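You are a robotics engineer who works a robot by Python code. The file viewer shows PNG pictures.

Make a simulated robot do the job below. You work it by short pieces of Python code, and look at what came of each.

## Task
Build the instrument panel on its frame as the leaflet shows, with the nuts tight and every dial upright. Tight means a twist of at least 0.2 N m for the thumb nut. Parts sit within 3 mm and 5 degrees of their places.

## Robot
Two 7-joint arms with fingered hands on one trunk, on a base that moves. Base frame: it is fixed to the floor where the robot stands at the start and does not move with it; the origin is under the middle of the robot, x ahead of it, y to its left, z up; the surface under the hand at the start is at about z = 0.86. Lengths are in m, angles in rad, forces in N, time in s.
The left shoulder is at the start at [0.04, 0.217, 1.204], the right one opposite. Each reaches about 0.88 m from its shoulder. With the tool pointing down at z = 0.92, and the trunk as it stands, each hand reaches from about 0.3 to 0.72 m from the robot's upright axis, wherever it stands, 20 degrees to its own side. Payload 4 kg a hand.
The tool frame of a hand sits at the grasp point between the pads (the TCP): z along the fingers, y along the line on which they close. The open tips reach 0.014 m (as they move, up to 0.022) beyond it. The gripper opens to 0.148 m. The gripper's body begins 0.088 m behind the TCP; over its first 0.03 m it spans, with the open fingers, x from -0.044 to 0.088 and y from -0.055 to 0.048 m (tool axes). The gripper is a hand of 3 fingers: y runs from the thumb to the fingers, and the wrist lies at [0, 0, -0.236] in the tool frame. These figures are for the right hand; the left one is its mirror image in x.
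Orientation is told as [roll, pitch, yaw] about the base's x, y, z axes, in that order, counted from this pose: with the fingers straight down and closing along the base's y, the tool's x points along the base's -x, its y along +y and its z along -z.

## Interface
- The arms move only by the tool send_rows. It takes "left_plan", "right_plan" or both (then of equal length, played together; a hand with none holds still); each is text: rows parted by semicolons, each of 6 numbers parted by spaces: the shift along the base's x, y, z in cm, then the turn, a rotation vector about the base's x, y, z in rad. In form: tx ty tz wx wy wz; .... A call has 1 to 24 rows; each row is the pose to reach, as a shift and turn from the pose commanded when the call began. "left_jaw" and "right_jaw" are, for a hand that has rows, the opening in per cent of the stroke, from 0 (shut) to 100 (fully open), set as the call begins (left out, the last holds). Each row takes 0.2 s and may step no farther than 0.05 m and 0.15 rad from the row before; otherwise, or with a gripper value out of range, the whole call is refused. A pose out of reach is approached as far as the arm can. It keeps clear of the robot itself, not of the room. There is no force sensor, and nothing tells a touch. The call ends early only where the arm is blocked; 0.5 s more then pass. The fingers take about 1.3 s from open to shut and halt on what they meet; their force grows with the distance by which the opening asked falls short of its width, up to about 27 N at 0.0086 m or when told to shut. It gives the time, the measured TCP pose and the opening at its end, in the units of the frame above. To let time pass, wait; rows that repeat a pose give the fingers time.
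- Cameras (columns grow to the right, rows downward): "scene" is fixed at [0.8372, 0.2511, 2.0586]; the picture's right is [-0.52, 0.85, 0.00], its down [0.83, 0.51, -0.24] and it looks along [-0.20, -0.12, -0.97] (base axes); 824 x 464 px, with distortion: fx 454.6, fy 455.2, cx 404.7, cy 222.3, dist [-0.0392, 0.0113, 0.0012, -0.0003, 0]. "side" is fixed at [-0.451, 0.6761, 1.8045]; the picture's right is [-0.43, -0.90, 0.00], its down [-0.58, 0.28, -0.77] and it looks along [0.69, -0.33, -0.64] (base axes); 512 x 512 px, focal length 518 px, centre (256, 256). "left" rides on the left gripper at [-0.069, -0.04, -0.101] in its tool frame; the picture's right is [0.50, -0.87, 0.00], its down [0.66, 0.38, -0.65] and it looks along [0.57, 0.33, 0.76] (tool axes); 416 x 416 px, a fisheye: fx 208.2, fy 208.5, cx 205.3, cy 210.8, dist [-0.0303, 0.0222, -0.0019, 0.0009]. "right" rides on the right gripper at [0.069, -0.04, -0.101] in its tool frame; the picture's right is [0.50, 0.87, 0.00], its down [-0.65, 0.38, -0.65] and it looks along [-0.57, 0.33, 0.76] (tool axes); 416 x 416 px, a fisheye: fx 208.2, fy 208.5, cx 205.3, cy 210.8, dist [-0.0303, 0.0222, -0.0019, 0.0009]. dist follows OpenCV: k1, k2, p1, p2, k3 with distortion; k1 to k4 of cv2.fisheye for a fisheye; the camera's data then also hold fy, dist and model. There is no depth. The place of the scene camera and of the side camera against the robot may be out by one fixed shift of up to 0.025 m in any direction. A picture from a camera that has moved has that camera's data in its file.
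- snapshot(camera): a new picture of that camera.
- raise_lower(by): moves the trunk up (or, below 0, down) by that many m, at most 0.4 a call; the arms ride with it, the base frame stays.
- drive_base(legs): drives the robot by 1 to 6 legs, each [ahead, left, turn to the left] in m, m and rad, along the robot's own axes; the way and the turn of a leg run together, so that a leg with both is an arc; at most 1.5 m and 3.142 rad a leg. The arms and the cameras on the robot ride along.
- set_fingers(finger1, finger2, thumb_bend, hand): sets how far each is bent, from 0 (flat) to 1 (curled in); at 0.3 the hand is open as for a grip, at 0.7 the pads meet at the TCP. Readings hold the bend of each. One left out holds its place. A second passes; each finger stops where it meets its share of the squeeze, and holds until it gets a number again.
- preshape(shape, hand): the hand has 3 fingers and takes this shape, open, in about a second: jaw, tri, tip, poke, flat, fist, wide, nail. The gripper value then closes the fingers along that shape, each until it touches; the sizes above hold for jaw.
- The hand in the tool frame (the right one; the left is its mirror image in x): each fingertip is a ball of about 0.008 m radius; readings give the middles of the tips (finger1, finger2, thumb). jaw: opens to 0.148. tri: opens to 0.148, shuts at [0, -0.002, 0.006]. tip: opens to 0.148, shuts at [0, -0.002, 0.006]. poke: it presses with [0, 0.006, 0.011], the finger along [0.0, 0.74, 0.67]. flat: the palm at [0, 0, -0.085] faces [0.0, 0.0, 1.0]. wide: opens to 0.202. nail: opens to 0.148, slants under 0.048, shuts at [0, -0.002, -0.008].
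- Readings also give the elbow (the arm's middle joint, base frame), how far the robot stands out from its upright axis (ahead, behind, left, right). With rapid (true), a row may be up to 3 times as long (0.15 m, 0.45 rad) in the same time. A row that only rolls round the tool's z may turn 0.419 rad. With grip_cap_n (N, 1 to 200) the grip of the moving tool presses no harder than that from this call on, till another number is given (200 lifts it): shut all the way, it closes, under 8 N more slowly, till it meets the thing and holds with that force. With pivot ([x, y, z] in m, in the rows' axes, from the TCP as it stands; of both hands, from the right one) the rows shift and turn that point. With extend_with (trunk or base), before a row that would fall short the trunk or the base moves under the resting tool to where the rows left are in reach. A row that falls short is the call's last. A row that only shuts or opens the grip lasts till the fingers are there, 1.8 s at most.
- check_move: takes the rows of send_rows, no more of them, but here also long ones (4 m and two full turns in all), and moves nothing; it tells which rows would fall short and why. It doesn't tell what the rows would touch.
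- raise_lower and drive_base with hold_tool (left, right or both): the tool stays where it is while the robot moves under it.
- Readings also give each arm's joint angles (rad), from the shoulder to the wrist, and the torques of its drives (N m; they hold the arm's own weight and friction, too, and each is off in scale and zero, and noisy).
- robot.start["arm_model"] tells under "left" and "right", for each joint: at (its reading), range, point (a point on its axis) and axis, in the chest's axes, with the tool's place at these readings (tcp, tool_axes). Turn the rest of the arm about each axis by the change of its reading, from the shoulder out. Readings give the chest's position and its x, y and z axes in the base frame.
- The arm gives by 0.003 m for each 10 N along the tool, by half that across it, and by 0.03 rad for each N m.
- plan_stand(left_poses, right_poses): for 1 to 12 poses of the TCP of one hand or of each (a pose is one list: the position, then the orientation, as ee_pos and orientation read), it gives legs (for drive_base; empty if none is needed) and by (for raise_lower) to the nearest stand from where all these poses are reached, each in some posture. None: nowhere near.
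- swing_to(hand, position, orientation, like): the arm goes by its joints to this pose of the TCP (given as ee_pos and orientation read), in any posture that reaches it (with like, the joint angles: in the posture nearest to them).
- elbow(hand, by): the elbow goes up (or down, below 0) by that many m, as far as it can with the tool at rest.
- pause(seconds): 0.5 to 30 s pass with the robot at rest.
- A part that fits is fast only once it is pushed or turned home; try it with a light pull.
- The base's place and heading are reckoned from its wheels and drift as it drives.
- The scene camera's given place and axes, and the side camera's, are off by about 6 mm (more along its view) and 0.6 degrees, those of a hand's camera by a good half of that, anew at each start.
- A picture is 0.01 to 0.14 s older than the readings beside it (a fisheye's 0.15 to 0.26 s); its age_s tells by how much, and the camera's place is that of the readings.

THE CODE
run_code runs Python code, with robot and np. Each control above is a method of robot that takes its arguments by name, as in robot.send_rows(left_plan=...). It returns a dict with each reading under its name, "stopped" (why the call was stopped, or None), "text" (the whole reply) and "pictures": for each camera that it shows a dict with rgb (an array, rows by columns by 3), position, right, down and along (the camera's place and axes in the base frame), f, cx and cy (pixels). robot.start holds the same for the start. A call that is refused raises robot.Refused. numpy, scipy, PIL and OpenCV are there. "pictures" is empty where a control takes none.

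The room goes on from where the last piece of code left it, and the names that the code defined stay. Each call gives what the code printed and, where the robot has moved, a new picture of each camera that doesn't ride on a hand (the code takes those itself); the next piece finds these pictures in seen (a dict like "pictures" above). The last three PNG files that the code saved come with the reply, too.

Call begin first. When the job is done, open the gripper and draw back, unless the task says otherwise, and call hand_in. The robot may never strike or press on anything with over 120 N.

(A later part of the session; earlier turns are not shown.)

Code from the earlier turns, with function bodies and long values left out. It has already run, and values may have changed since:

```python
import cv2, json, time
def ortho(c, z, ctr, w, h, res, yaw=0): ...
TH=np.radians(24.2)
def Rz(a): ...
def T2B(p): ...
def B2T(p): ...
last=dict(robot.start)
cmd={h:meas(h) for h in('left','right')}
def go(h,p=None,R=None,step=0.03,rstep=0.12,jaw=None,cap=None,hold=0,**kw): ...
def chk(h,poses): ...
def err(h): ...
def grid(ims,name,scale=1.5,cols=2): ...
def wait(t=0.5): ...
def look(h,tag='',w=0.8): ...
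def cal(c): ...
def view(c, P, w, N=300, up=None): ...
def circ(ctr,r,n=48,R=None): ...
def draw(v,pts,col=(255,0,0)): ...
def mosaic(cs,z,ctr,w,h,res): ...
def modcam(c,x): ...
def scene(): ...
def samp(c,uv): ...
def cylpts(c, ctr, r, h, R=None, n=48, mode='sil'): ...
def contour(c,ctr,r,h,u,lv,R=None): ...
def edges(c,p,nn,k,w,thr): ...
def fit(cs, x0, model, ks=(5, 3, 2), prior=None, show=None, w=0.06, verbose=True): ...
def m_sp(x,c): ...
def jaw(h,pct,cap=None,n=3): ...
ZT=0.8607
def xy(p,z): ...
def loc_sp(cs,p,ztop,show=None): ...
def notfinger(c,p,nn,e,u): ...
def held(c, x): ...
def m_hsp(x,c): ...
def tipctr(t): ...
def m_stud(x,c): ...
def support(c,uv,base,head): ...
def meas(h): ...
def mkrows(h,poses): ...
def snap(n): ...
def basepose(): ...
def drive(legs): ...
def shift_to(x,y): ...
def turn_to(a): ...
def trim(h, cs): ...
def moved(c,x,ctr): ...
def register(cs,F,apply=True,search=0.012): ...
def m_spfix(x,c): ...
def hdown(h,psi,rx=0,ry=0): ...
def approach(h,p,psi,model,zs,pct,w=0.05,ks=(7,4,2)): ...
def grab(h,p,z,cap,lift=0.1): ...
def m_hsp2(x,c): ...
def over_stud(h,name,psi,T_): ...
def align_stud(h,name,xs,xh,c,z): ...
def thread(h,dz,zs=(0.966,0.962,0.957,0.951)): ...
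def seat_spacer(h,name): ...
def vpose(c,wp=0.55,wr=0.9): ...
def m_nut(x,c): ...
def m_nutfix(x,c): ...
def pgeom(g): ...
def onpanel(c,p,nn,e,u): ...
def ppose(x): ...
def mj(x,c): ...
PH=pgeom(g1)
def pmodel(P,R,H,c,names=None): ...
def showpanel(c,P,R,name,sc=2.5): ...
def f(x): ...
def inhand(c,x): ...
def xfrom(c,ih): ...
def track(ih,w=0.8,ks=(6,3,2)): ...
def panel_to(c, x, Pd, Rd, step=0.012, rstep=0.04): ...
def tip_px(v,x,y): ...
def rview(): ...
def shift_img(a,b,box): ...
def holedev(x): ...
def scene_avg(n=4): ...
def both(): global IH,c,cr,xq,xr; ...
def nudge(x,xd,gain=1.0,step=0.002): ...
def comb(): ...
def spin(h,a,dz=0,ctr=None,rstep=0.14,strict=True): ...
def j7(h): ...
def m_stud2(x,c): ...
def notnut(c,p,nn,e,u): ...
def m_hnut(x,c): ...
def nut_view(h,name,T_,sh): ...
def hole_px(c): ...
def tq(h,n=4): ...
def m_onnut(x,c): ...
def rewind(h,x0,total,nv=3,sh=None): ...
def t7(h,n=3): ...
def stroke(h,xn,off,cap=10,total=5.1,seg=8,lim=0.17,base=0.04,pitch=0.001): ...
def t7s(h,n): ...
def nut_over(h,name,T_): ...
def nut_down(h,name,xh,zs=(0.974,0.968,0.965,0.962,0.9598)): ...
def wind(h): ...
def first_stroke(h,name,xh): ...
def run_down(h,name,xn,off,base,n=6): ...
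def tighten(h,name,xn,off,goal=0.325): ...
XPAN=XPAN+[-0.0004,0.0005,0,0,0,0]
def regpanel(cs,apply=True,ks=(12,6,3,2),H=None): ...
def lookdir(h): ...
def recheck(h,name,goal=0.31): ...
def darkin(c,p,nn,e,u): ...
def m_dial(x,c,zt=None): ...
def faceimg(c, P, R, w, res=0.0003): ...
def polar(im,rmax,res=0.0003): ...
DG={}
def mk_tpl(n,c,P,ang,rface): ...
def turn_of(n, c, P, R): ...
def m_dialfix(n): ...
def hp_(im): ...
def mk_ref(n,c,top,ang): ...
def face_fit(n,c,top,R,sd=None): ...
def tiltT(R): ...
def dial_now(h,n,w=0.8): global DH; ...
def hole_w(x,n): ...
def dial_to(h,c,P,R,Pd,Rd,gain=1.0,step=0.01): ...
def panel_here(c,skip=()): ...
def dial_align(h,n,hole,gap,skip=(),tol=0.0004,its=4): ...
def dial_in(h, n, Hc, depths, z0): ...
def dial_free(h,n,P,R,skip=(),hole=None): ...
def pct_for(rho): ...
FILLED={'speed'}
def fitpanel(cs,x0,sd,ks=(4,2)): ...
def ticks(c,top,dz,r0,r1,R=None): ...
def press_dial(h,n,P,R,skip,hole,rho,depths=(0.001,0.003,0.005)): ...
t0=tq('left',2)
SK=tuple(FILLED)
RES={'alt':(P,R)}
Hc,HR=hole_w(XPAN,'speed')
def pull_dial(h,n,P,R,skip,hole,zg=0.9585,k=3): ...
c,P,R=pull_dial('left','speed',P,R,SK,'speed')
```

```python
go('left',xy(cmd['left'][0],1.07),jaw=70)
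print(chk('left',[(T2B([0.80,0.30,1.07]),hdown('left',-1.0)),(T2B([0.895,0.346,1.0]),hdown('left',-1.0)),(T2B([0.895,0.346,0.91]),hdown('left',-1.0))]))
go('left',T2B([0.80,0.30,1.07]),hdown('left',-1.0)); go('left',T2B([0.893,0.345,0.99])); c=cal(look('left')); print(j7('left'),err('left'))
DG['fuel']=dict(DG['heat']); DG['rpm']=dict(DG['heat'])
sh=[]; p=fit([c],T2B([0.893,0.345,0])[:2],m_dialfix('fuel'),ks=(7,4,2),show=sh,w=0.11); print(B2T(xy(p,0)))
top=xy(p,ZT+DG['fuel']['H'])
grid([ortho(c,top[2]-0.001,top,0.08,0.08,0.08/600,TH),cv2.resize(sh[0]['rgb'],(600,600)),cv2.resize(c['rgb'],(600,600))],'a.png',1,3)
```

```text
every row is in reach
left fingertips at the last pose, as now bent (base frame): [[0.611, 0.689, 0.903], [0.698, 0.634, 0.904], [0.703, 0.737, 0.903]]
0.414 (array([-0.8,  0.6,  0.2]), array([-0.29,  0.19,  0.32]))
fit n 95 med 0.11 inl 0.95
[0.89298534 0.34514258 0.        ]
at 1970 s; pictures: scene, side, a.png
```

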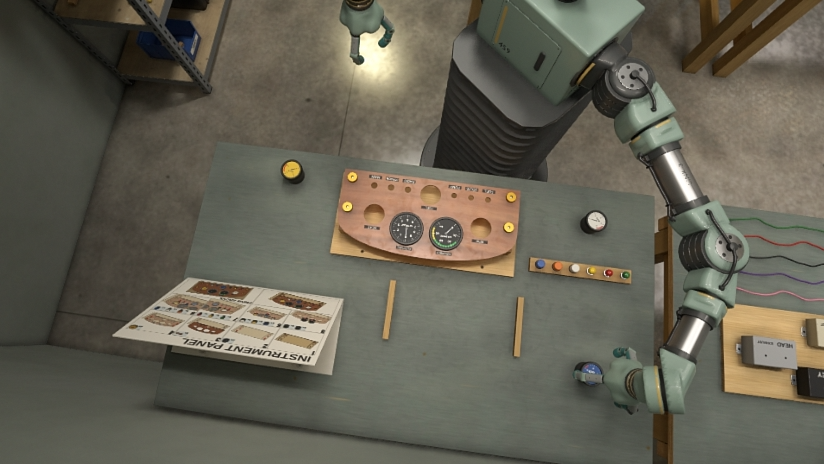

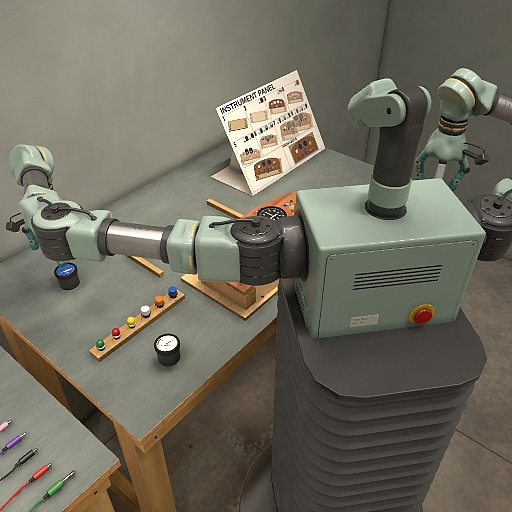

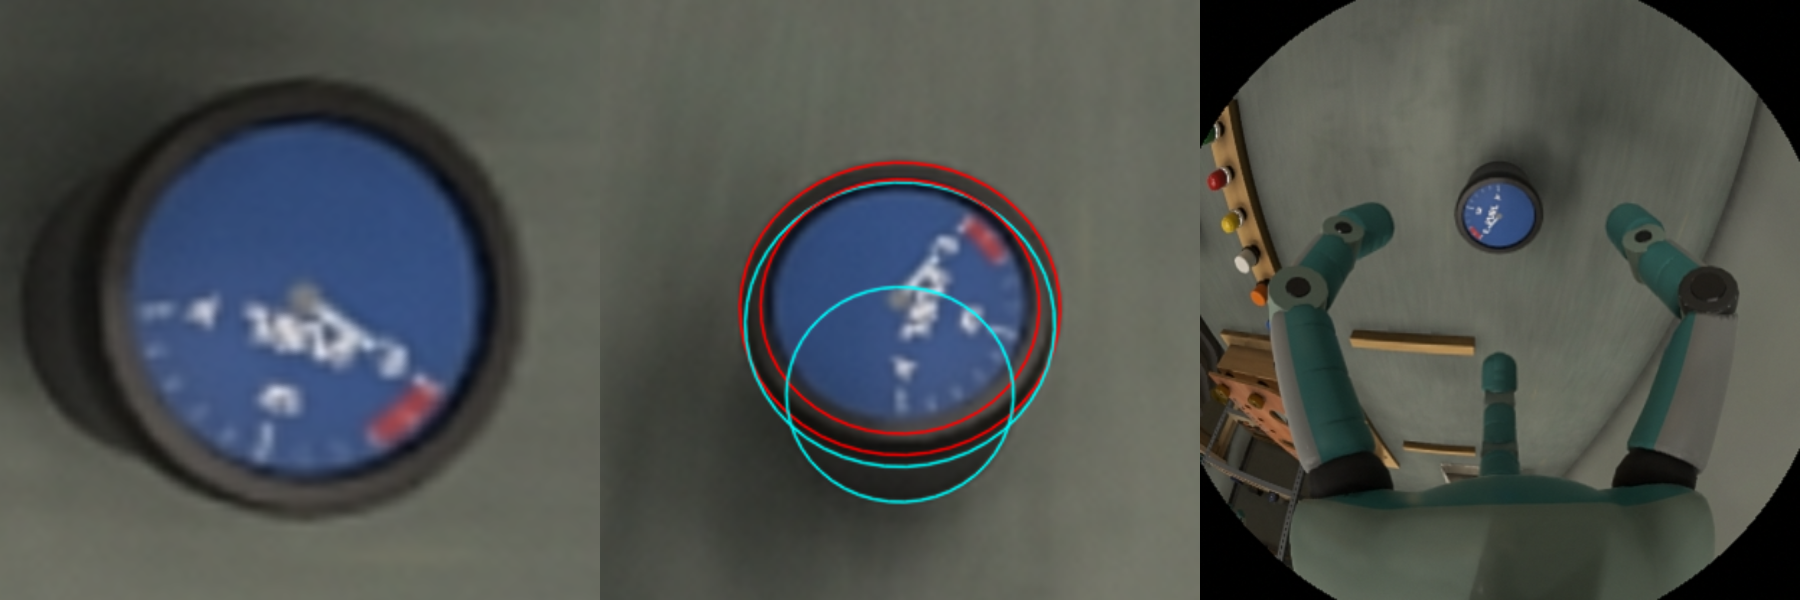

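```python
psi=np.radians(16)
go('left',xy(p,0.99),hdown('left',psi)); 
p,sh,c=approach('left',p,psi,m_dialfix('fuel'),[0.97,0.935],pct_for(0.046),w=0.11,ks=(3,2))
x=fit([c],np.r_[p,ZT+0.0493,0.0293,0.0075,0.0255],m_dial,ks=(2,2),prior=lambda x:(x[3:]-[0.0293,0.0075,0.0255])/0.0005); print(B2T(x[:3]),x[3:]); top=x[:3].copy()
grid([ortho(c,top[2]-0.0008,top,0.07,0.07,0.07/600,TH+np.radians(166)),cv2.resize(sh[-1]['rgb'],(600,600)),cv2.resize(c['rgb'],(600,600))],'a.png',1,3)
```

```text
fit n 126 med 0.33 inl 0.87
0.97 [0.894  0.3459] [ 1.5  1.4 -1.3]
fit n 108 med 0.33 inl 0.81
0.935 [0.8947 0.3458] [ 0.7  1.1 -0.1]
fit n 112 med 0.11 inl 0.96
[0.89521035 0.34580748 0.91003471] [0.02898646 0.00760536 0.02616525]
at 1978 s; pictures: scene, side, a.png
```

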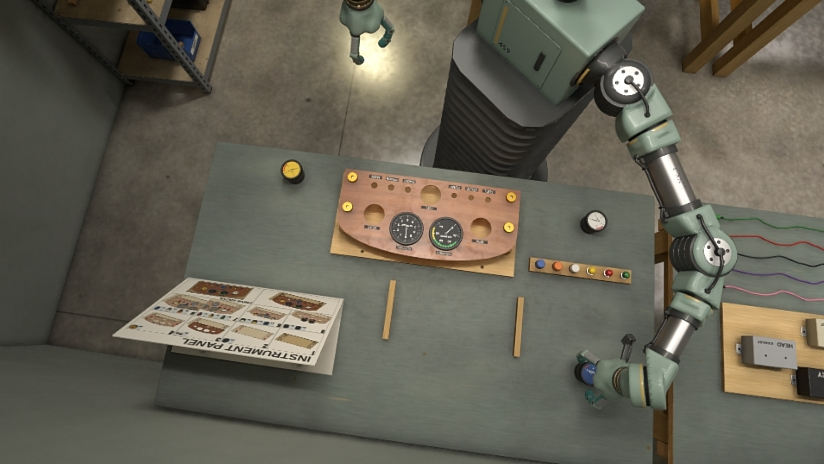

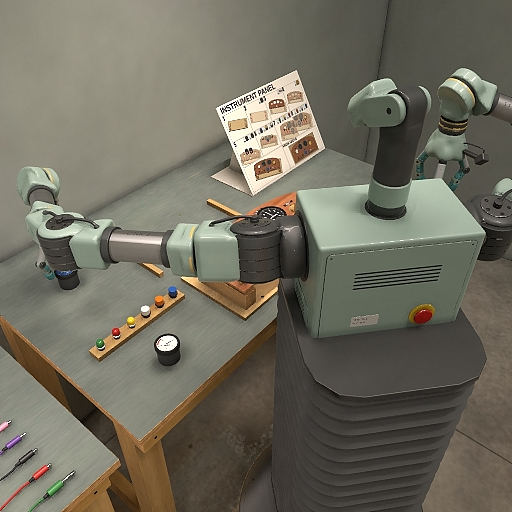

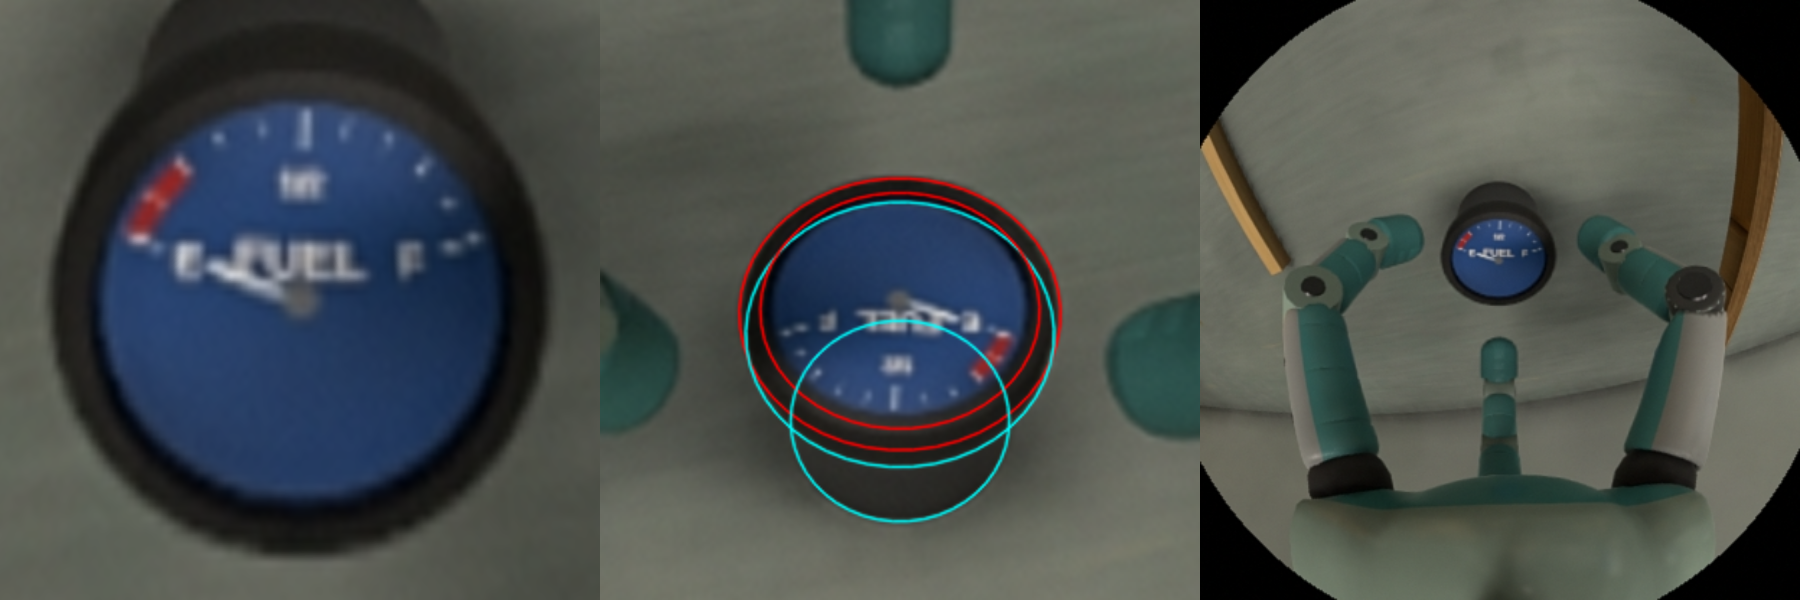

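```python
go('left',xy(top,top[2]+0.0015),step=0.004); c=cal(look('left'))
x=fit([c],x,m_dial,ks=(2,2),prior=lambda x:np.r_[(x[3:]-[0.0291,0.0075,0.0260])/0.0005,(x[2]-top[2])/0.001]); print(B2T(x[:3]),x[3:],err('left'),B2T(c['tcp'])); top=x[:3].copy()
def tickang(c,top,dz,r0,r1,ang,noms,wd=4,sign=1):
    a,s=ticks(c,top,dz,r0,r1,Rz(TH+np.radians(ang))); a=np.degrees(a); out=[]
    for n in noms:
        d=(a-n+180)%360-180; m=np.abs(d)<wd; w=sign*s[m]; w=np.clip(w-(w.min()+w.max())/2,0,None); out.append((d[m]*w).sum()/w.sum())
    return np.round(out,2)
o=tickang(c,top,0.0008,0.018,0.0205,166,[-70,-56,-42,-28,-14,0,14,28]); print(o,o.mean())
grid([ortho(c,top[2]-0.0008,top,0.06,0.06,0.06/800,TH+np.radians(166)),cv2.resize(c['rgb'],(800,800))],'a.png',1,2)
```

```text
fit n 105 med 0.16 inl 0.99
[0.89466698 0.3465644  0.91054593] [0.02895309 0.01006265 0.02614205] (array([-0.5,  1.5, -0. ]), array([-0.05, -0.12,  0.15])) [0.89507356 0.34651939 0.91161453]
[-0.14 -0.61 -0.48 -0.65 -0.6  -1.74 -0.91 -1.17] -0.7875
at 1981 s; pictures: scene, side, a.png
```

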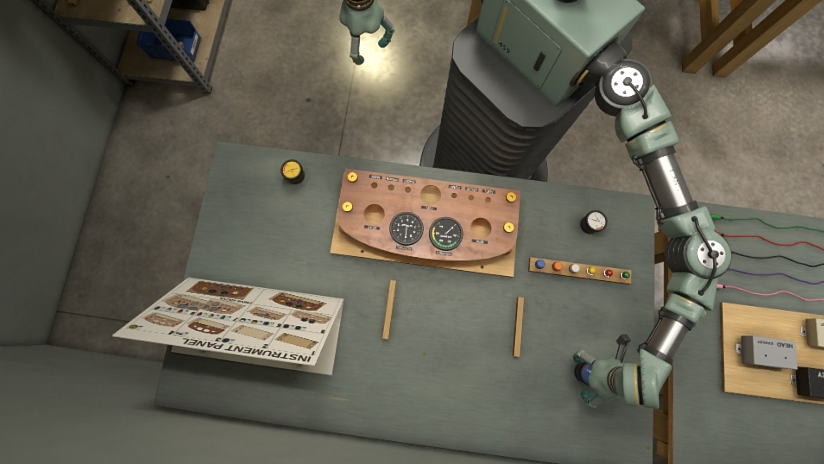

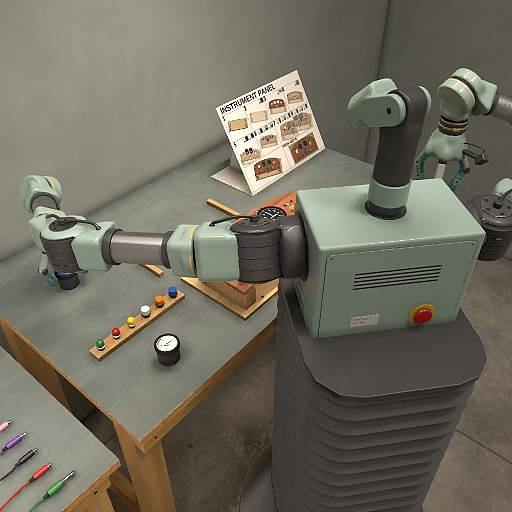

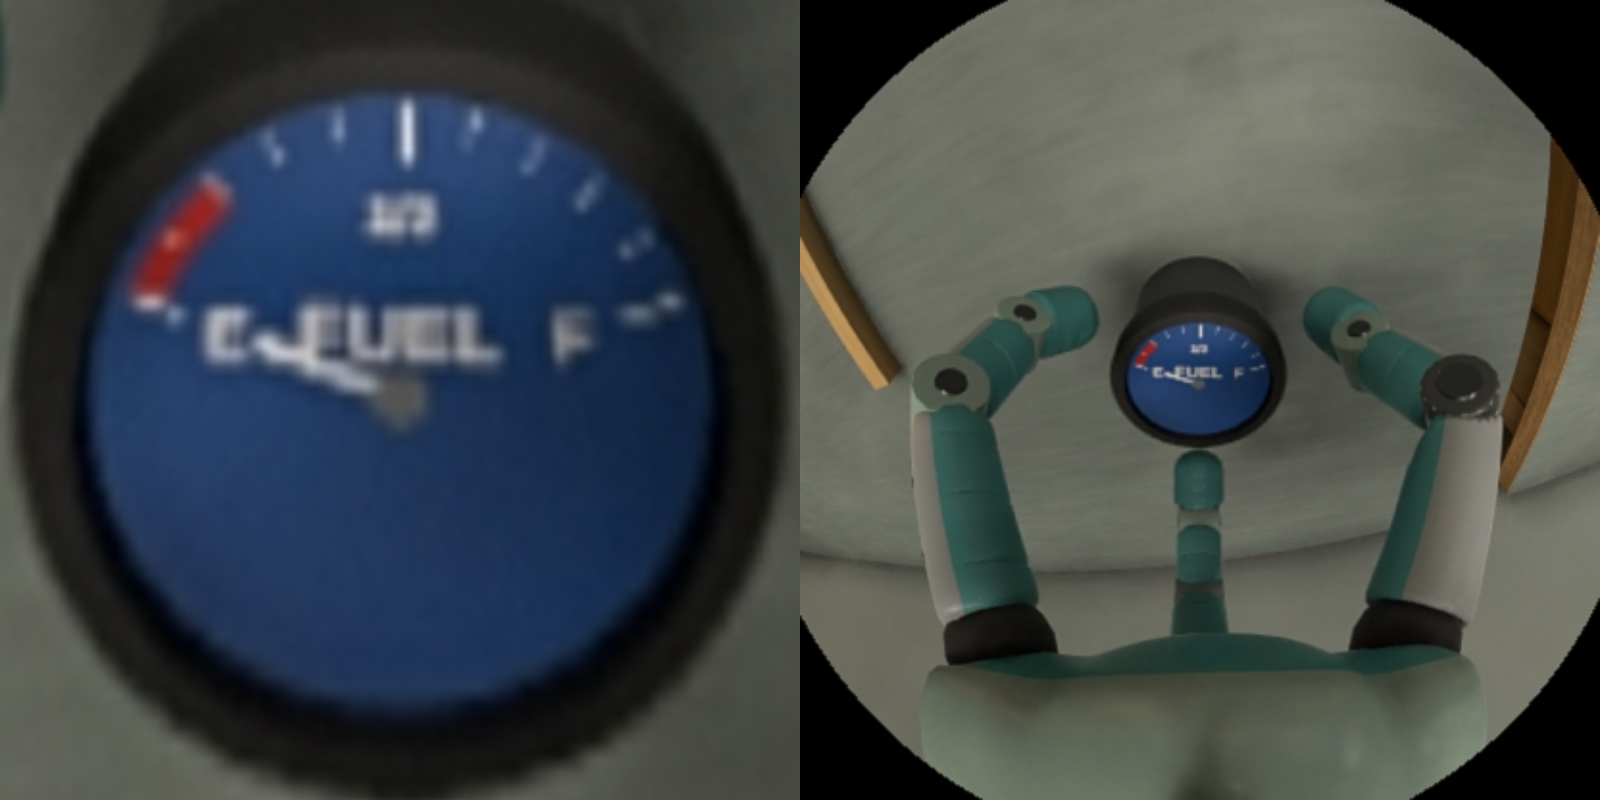

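```python
DG['fuel'].update(rf=0.0265,r=0.026,hb=0.0093,rb=0.029,H=0.0497)
mk_ref('fuel',c,top,165.5)
DH=(c['R'].T@(top-c['tcp']),c['R'].T@Rz(TH+np.radians(165.5)))
dial_now('left','fuel')
jaw('left',0,cap=11,n=4); wait(0.5); c1,P,R=dial_now('left','fuel')
go('left',cmd['left'][0]+[0,0,0.012],step=0.004); c2,P,R=dial_now('left','fuel'); wait(2); c2,P,R=dial_now('left','fuel')
grid([c,c2],'a.png')
```

```text
dial [0.8946 0.3465 0.9106] [1.3000e-01 7.0000e-02 1.6545e+02] q 0.99 in hand [-0.5 -0.1  1.1] w 0.0763
dial [0.895  0.3456 0.9108] [-2.0000e-01  4.0000e-02  1.6518e+02] q 0.98 in hand [-0.4  0.8  0.7] w 0.0528
dial [0.8952 0.3445 0.9228] [-2.4000e-01  1.1000e-01  1.6516e+02] q 0.98 in hand [-0.4  0.8  0.7] w 0.0528
dial [0.8953 0.3447 0.9226] [ -0.29   0.2  165.19] q 0.97 in hand [-0.2  0.6  0.8] w 0.0528
at 1990 s; pictures: scene, side, a.png
```

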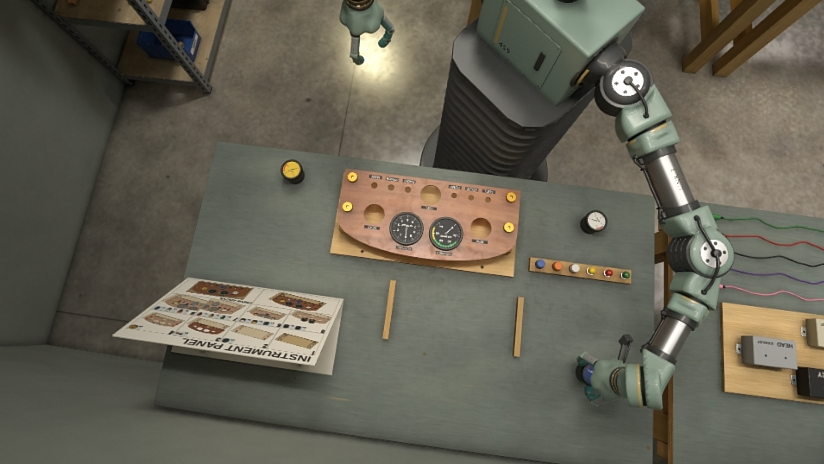

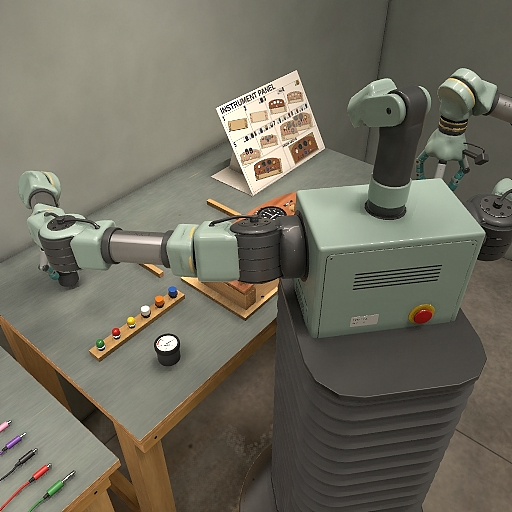

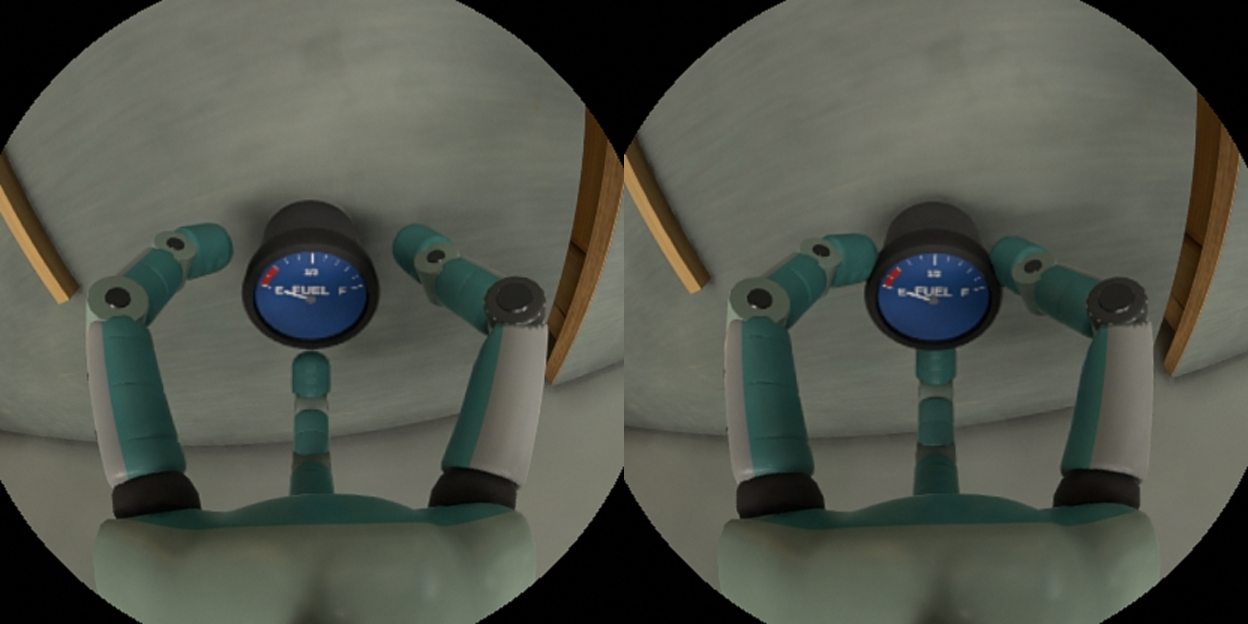

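```python
go('left',xy(cmd['left'][0],0.95),step=0.01); go('left',T2B([0.85,0.33,1.035]),step=0.015)
c,P,R=dial_now('left','fuel')
Hc,HR=hole_w(XPAN,'fuel')
Rt=HR@DH[1].T; pt=Hc+[0,0,0.0497+0.04]-Rt@DH[0]
go('left',T2B([0.68,0.12,1.035]),hdown('left',np.radians(-70)),step=0.02,rstep=0.08); print(j7('left'))
print(chk('left',[(pt,Rt)]))
go('left',pt,Rt,step=0.02,rstep=0.08); SK=tuple(FILLED)+('fuel',)
c,P,R,Hc,v=dial_align('left','fuel','fuel',0.010,SK,its=3); print(j7('left'))
grid([v,cv2.resize(c['rgb'],(700,700))],'a.png',1)
```

```text
dial [0.8504 0.3285 1.0338] [ -0.28   0.26 165.5 ] q 0.99 in hand [-0.1  0.7  0.7] w 0.0529
1.182
every row is in reach
left fingertips at the last pose, as now bent (base frame): [[0.498, 0.156, 1.027], [0.465, 0.106, 1.027], [0.523, 0.101, 1.027]]
dial [ 0.5027 -0.0976  1.0304] [ 0.24  0.08 -0.4 ] q 0.85 in hand [0.7 1.3 2. ] w 0.0535
fit n 151 med 0.15 inl 0.97
hole [-0.6 -0.4 -1. ] foot to hole [  0.7   -1.2  -39.23] turn [ 0.24  0.08 -0.43]
dial [ 0.5034 -0.0991  1.0015] [0.55 0.   0.12] q 0.85 in hand [0.7 1.3 1.9] w 0.0535
fit n 135 med 0.13 inl 0.93
hole [-1.1 -0.3 -0.9] foot to hole [ -0.11   0.35 -10.25] turn [0.55 0.   0.1 ]
dial [ 0.5027 -0.0993  1.0018] [ 0.06 -0.2   0.09] q 0.85 in hand [0.7 1.3 1.9] w 0.0535
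fit n 136 med 0.12 inl 0.93
hole [-1.1 -0.2 -0.8] foot to hole [  0.12   0.51 -10.37] turn [ 0.06 -0.2   0.04]
0.572
at 2007 s; pictures: scene, side, a.png
```

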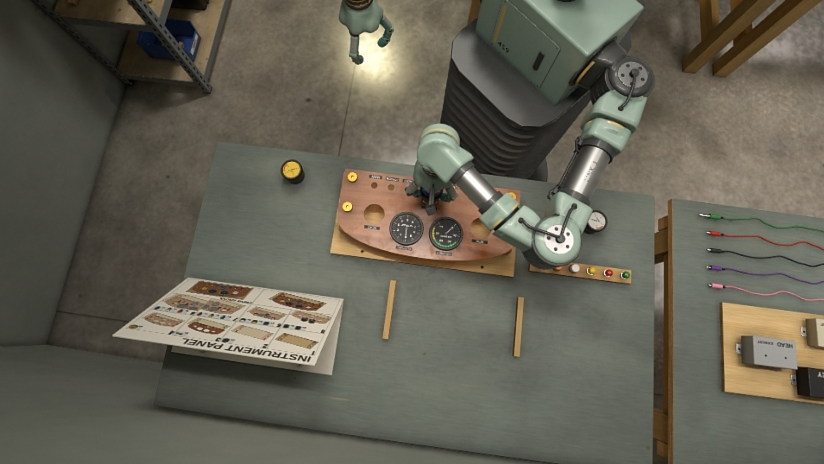

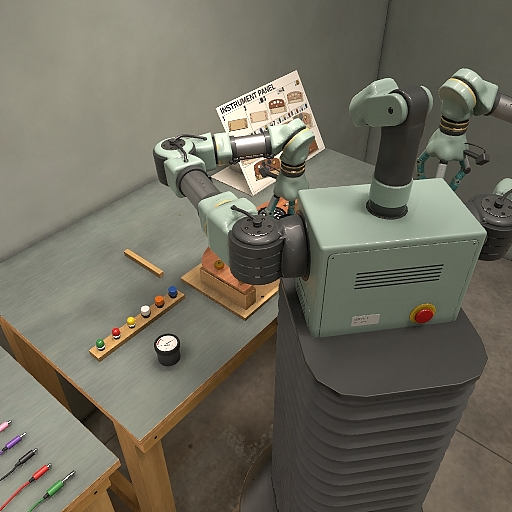

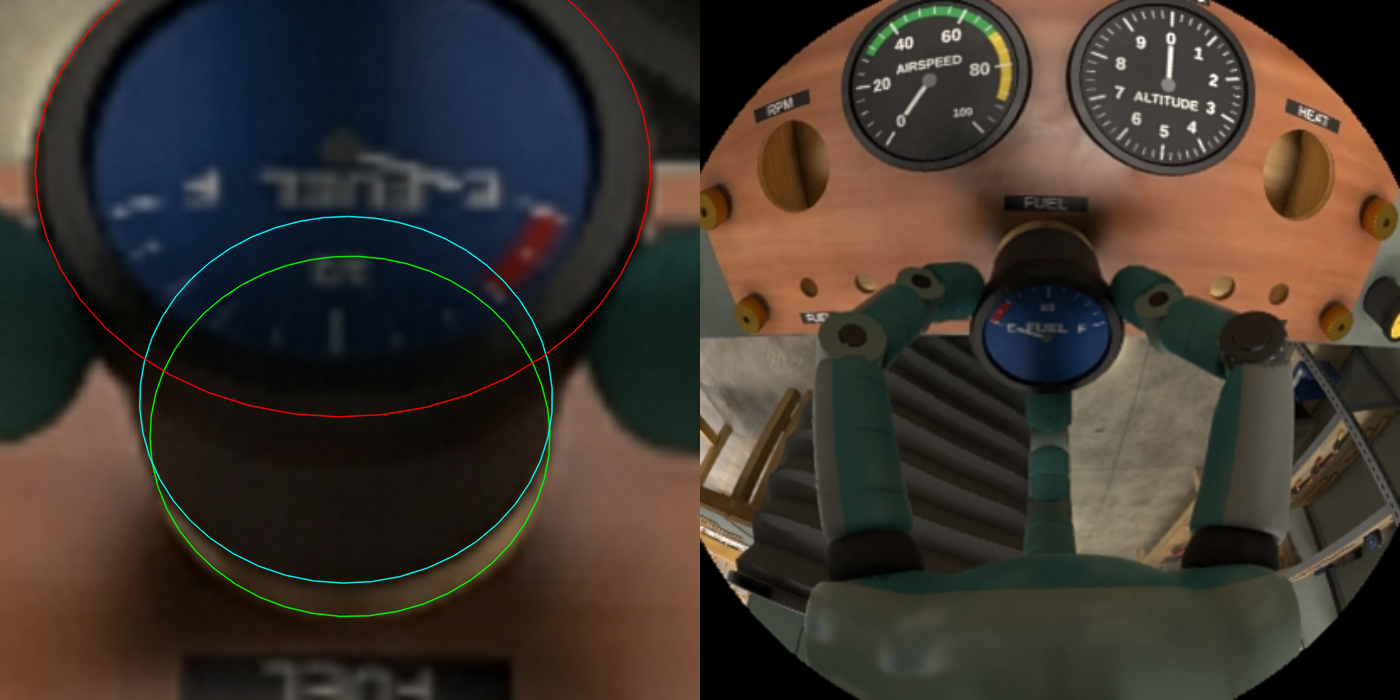

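```python
c,P,R,Hc,v=dial_align('left','fuel','fuel',0.003,SK,its=2)
c,P,R=dial_now('left','fuel'); xp=panel_here(c,SK); Hc,HR=hole_w(xp,'fuel'); d=P-R[:,2]*0.0497-Hc; print(B2T(d)*1e3)
c,P,R,ok=dial_in('left','fuel',Hc,[0.001,0.004,0.008,0.018,0.027],d[2])
grid([v,cv2.resize(c['rgb'],(700,700))],'a.png',1)
```

```text
dial [ 0.5027 -0.0991  1.0016] [ 0.02 -0.06  0.37] q 0.85 in hand [0.8 1.3 1.9] w 0.0535
fit n 137 med 0.12 inl 0.92
hole [-1.  -0.  -0.9] foot to hole [  0.15   0.55 -10.31] turn [ 0.02 -0.06  0.33]
dial [ 0.5038 -0.098   0.9939] [ 0.17 -0.14 -0.16] q 0.86 in hand [0.8 1.3 2. ] w 0.0535
fit n 135 med 0.11 inl 0.91
hole [-0.9  0.  -0.9] foot to hole [-0.67 -0.54 -2.58] turn [ 0.17 -0.14 -0.18]
dial [ 0.5024 -0.0986  0.9941] [-0.52  0.17 -0.2 ] q 0.86 in hand [0.8 1.3 1.9] w 0.0535
fit n 134 med 0.12 inl 0.95
[0.36888789 0.4787006  2.20532195]
dial [ 0.5027 -0.0984  0.9908] [-0.48  0.21 -0.2 ] q 0.86 in hand [0.8 1.3 1.9] w 0.0535
  depth 0.001 slip 0.0 rot 0.05 dtorque [0.1, -0.1, 0.0, 0.0, -0.0, 0.0, -0.0]
dial [ 0.5021 -0.0988  0.9881] [-1.08 -0.17 -0.97] q 0.85 in hand [1.6 1.7 1.9] w 0.05
  depth 0.004 slip 0.89 rot 1.05 dtorque [-0.3, 0.5, -0.5, -0.1, -0.1, 0.1, 0.0]
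dial [ 0.5017 -0.0979  0.9838] [-0.46  0.31 -0.38] q 0.86 in hand [1.6 2.2 1.9] w 0.0499
  depth 0.008 slip 1.22 rot 0.3 dtorque [0.4, 0.2, 0.0, -0.2, -0.2, -0.0, 0.0]
dial [ 0.5009 -0.098   0.9737] [-1.39  0.36 -1.14] q 0.86 in hand [1.6 2.4 2.1] w 0.0496
  depth 0.018 slip 1.34 rot 1.38 dtorque [0.1, 0.1, -0.0, 0.1, -0.1, 0.0, 0.0]
dial [ 0.5012 -0.0982  0.9647] [-1.06 -0.19 -0.98] q 0.85 in hand [1.3 2.2 2.4] w 0.0482
  depth 0.027 slip 1.19 rot 1.1 dtorque [0.2, 0.2, -0.0, 0.2, -0.1, -0.0, -0.0]
at 2025 s; pictures: scene, side, a.png
```

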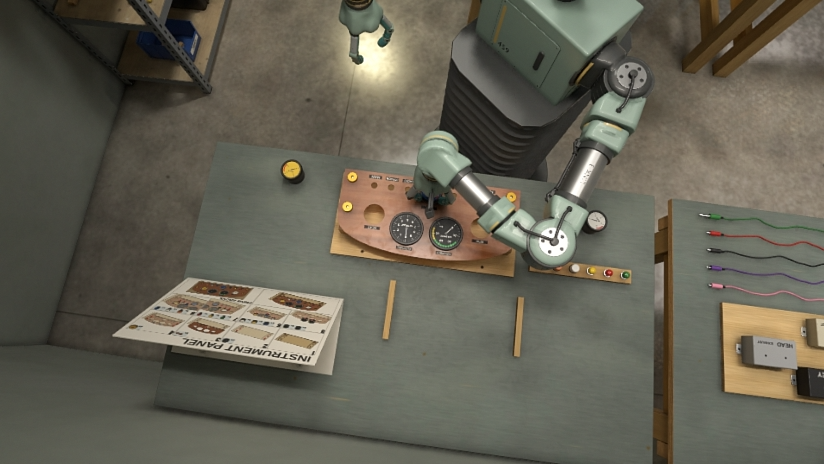

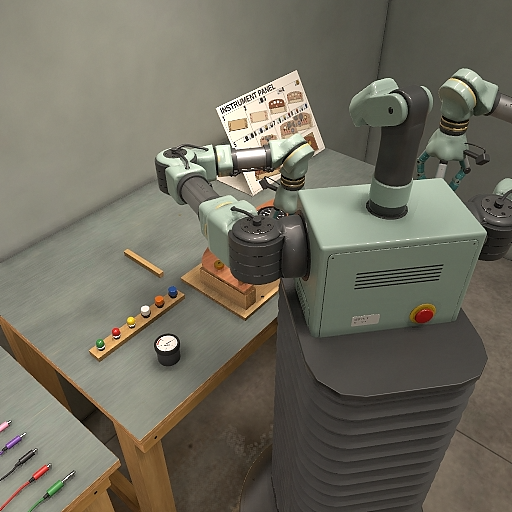

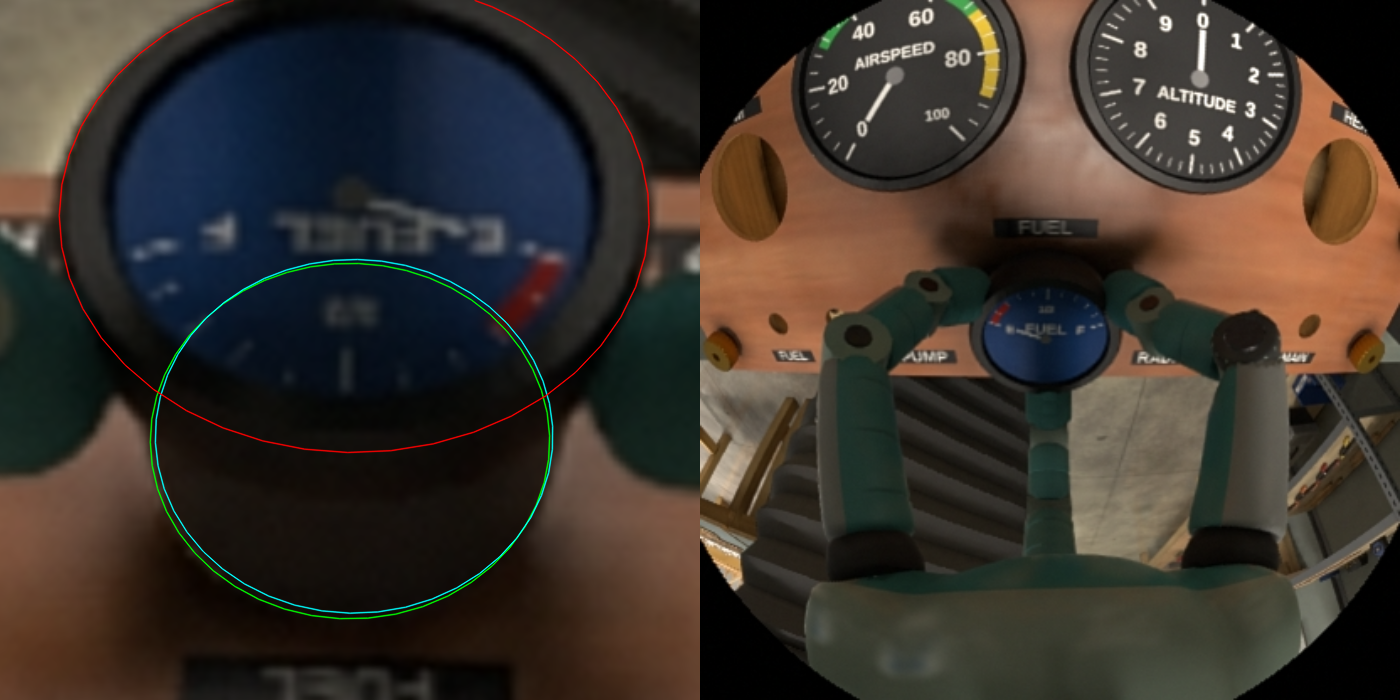

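```python
def dial_end(h,n,P,R,skip,hole,zend=0.9585):
    c,P,R=dial_free(h,n,P,R,skip,hole); xp=panel_here(c,skip); a=-np.radians(tiltT(Rz(TH)@Rz(TH+xp[5]).T@R)[2])
    if abs(a)>0.005: spin(h,a,ctr=P,rstep=0.01)
    go(h,xy(cmd[h][0],zend),step=0.002); c,P,R=dial_now(h,n)
    for cap in (5,3,2,1):
        jaw(h,0,cap=cap,n=4); c,P,R=dial_free(h,n,P,R,skip,hole); print(cap,last[h+'_width'])
        if P[2]<0.953: break
    wait(1)
    jaw(h,pct_for(DG[n]['rb']+0.014),n=4); go(h,cmd[h][0]+[0,0,0.012],step=0.004)
    Hc,HR=hole_w(XPAN,hole); c,P,R=dial_free(h,n,Hc+[0,0,0.0088],HR,skip,hole)
    return dial_free(h,n,P,R,skip,hole)
c,P,R=dial_end('left','fuel',P,R,SK,'fuel'); print(B2T(P))
grid([view(c,P,0.1,700),cv2.resize(c['rgb'],(700,700))],'a.png',1)
```

```text
fit n 119 med 0.1 inl 0.91
dial to hole [-1.490e+00  1.000e-02  2.303e+01] [-1.05 -0.15 -1.03] q 0.85
fit n 119 med 0.1 inl 0.91
dial [ 0.5017 -0.098   0.9554] [-0.54  0.32 -0.28] q 0.84 in hand [0.9 2.2 2.9] w 0.0475
fit n 110 med 0.11 inl 0.94
dial to hole [-1.71  1.12 13.06] [-0.92  0.3   0.45] q 0.85
5 0.0466
fit n 109 med 0.11 inl 0.94
dial to hole [-1.86  1.23 13.01] [-1.48  0.73  0.63] q 0.85
3 0.0489
fit n 110 med 0.12 inl 0.93
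dial to hole [-1.6   1.01 12.96] [-1.35  0.75 -0.02] q 0.86
2 0.0481
fit n 111 med 0.13 inl 0.93
dial to hole [-1.7   0.55  8.19] [2.54 0.03 0.09] q 0.81
1 0.0506
fit n 116 med 0.13 inl 0.9
dial to hole [-1.63  0.55  6.58] [-0.03  0.23  0.23] q 0.85
fit n 116 med 0.13 inl 0.91
dial to hole [-1.6   0.53  6.64] [0.01 0.16 0.22] q 0.85
[ 0.50138217 -0.09793063  0.94897875]
at 2041 s; pictures: scene, side, a.png
```

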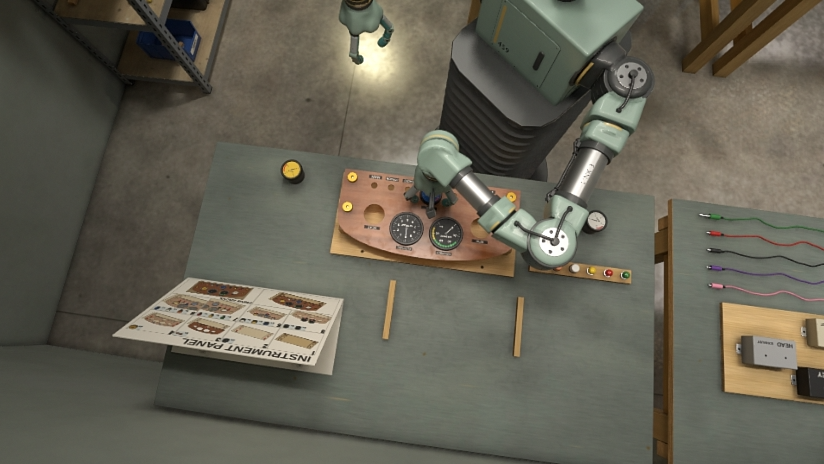

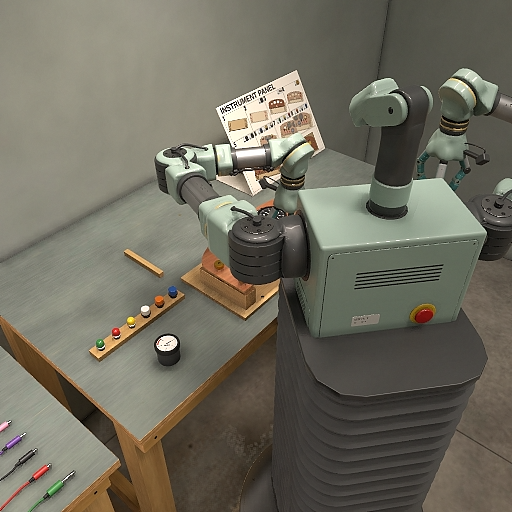

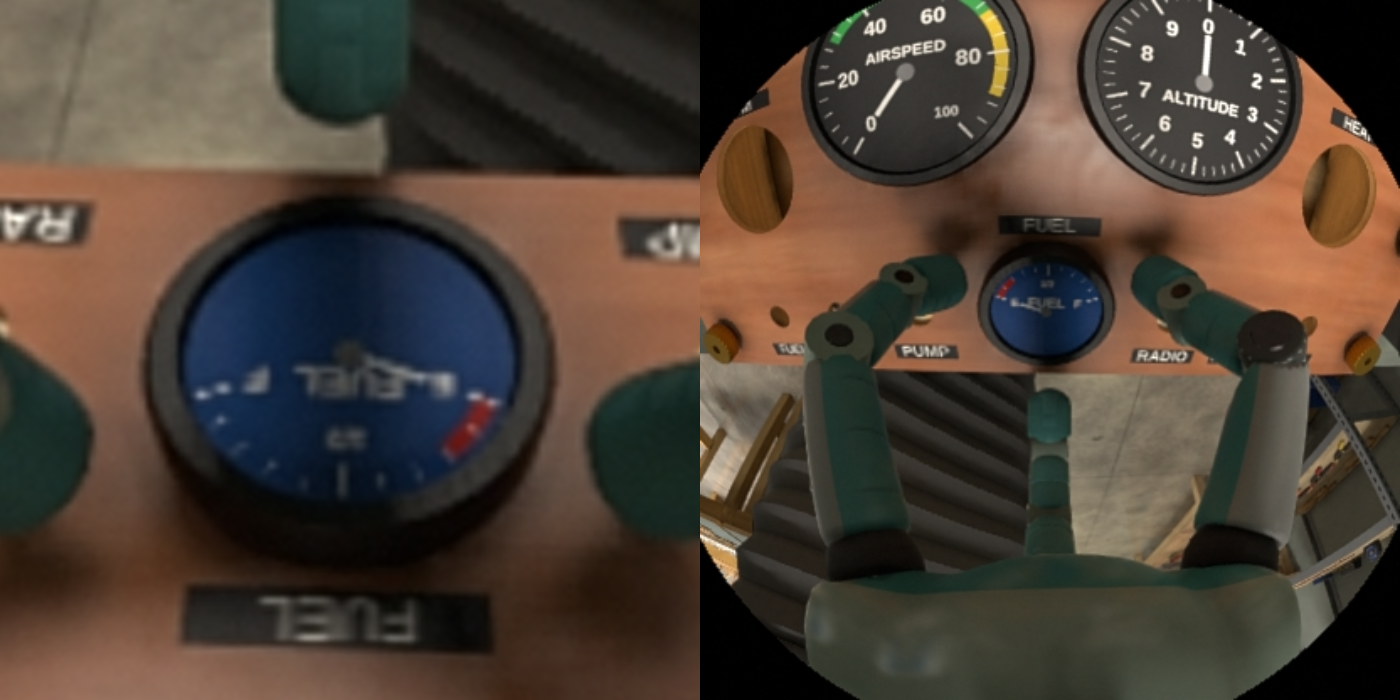

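```python
xp=panel_here(c,SK); Hc,HR=hole_w(xp,'fuel'); Pn=xy(Hc,0.9510)
c,P,R=press_dial('left','fuel',Pn,R,SK,'fuel',0.0255)
c,P,R=pull_dial('left','fuel',Pn,R,SK,'fuel')
FILLED.add('fuel'); RES['fuel']=(P,R)
grid([view(c,P,0.1,700),cv2.resize(c['rgb'],(700,700))],'a.png',1)
```

```text
fit n 116 med 0.13 inl 0.91
0.001 [-0.1  1.6  1.4] [-1.9  0.5 -1.6 -0.1  0.   0.2 -0. ]
0.003 [ 0.1 -0.9  2.7] [-3.6  0.1 -2.9 -0.3 -0.1  0.1 -0. ]
0.005 [1.3 0.3 5.3] [-4.9 -1.  -3.8 -0.4 -0.1 -0.2 -0. ]
fit n 121 med 0.12 inl 0.93
dial to hole [-1.86  0.19  6.38] [0.23 0.4  0.4 ] q 0.83
fit n 111 med 0.11 inl 0.91
dial to hole [-1.59  0.1   7.11] [-0.08  0.24  0.23] q 0.83
fit n 111 med 0.1 inl 0.92
dial to hole [-1.65  0.1   7.  ] [-0.04  0.12  0.18] q 0.83
[ 0.5028 -0.0979  0.9595] 0.0537 [-0.2  0.2 -0.  -0.1 -0.1 -0.  -0. ]
fit n 111 med 0.13 inl 0.92
dial to hole [-1.59  0.1   7.05] [-0.13 -0.05  0.28] q 0.84
[ 0.503  -0.0983  0.9602] 0.0532 [ 1.9  0.2  1.4 -0.5 -0.6 -0.4 -0. ]
fit n 113 med 0.13 inl 0.92
dial to hole [-1.6   0.16  7.01] [-0.15  0.28  0.17] q 0.85
[ 0.5021 -0.0982  0.9629] 0.0491 [-1.2  0.  -0.9 -1.2 -0.8 -0.6 -0. ]
fit n 119 med 0.11 inl 0.96
dial to hole [-1.7   0.12  6.22] [-0.1  -0.12  0.3 ] q 0.87
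at 2073 s; pictures: scene, side, a.png
```

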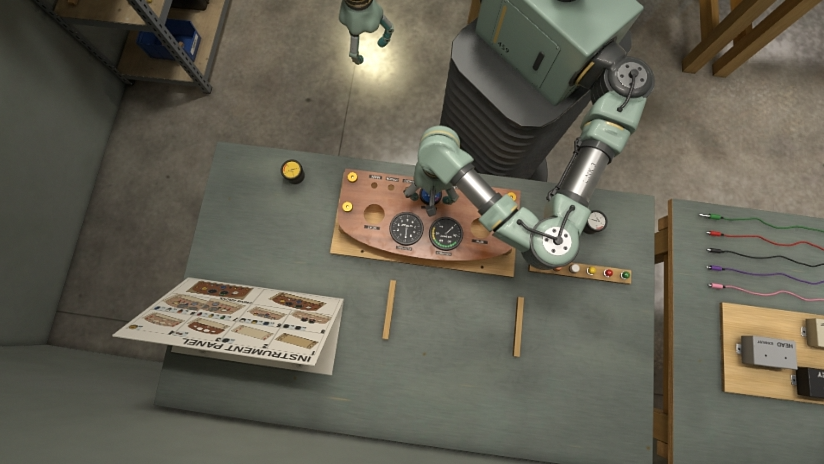

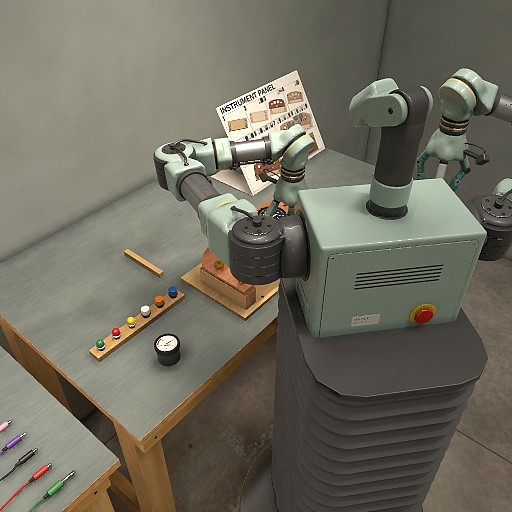

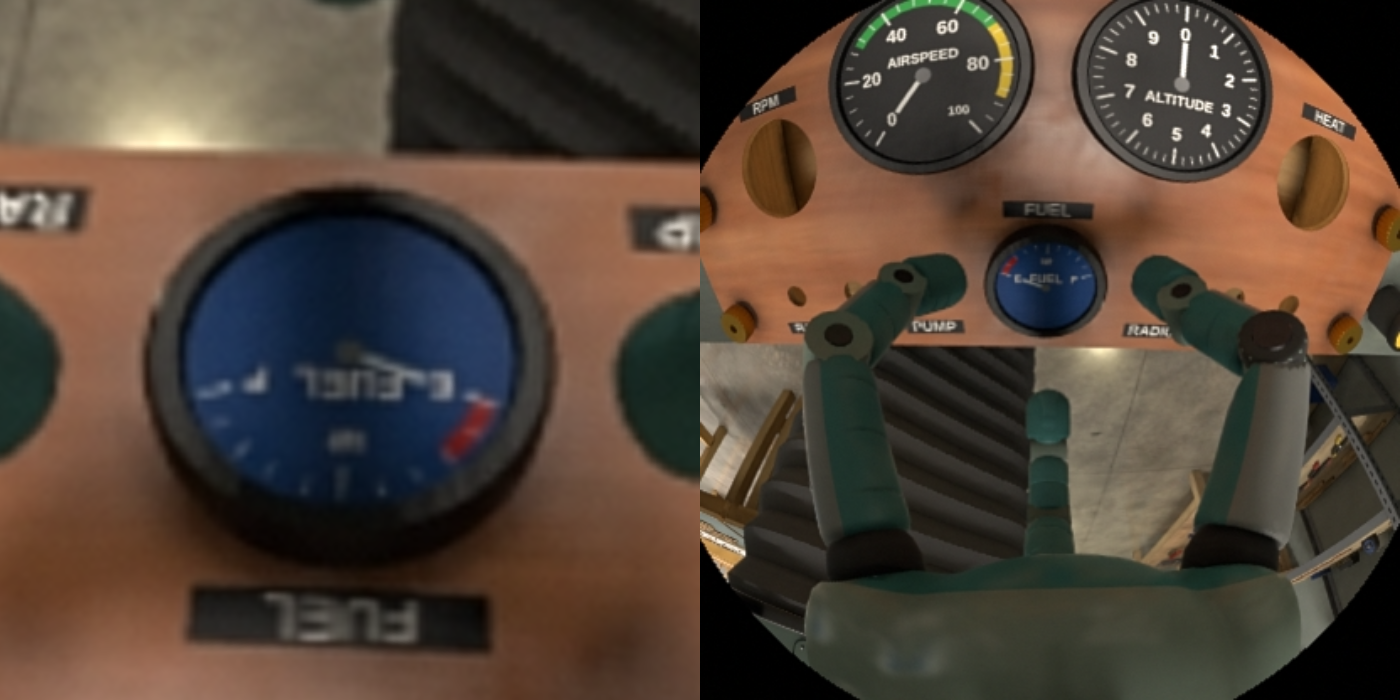

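```python
go('left',xy(cmd['left'][0],1.10),jaw=100); go('left',T2B([0.62,0.0,1.12]),hdown('left',-1.1))
shift_to(0.10,-0.07); turn_to(0)
print(B2T(cmd['left'][0]),B2T(cmd['right'][0]),j7('left'),j7('right'))
cs=[]
for p,psi in [((0.55,0.0),-1.0),((0.55,-0.03),-0.4),((0.54,-0.02),-1.8)]:
    go('left',T2B([*p,1.07]),hdown('left',psi),jaw=100); cs.append(look('left')); print(j7('left'))
trim('left',cs); x=regpanel(cs,False)
ims=[]
for c in cs:
    d=cal(c); d['rgb']=d['rgb'].copy(); P_,R_=ppose(x)
    for k,hh in PH.items(): draw(d,circ(P_+R_@[hh[0],hh[1],0],hh[2],R=R_))
    ims.append(d)
grid(ims,'a.png',1.4,3)
```

```text
base [ 0.099 -0.069] -41.2
base [ 0.103 -0.071] -0.2
[0.54673518 0.14809207 1.12      ] [ 0.43564715 -0.34176239  1.1299    ] 1.478 2.011
1.251
1.796
0.581
trim left [-0.7  0.2  0.7] [-1.3  1.6  4.7]
fit n 158 med 0.11 inl 0.96
[-1.9 -1.9 -1.4  0.7  1.  -5.3]
fit n 169 med 0.11 inl 0.98
[-1.2 -1.3 -0.7  1.1  6.4 -4.9]
fit n 178 med 0.14 inl 1.0
[-0.7 -1.  -0.8  2.9  6.2 -4.7]
at 2094 s; pictures: scene, side, a.png
```

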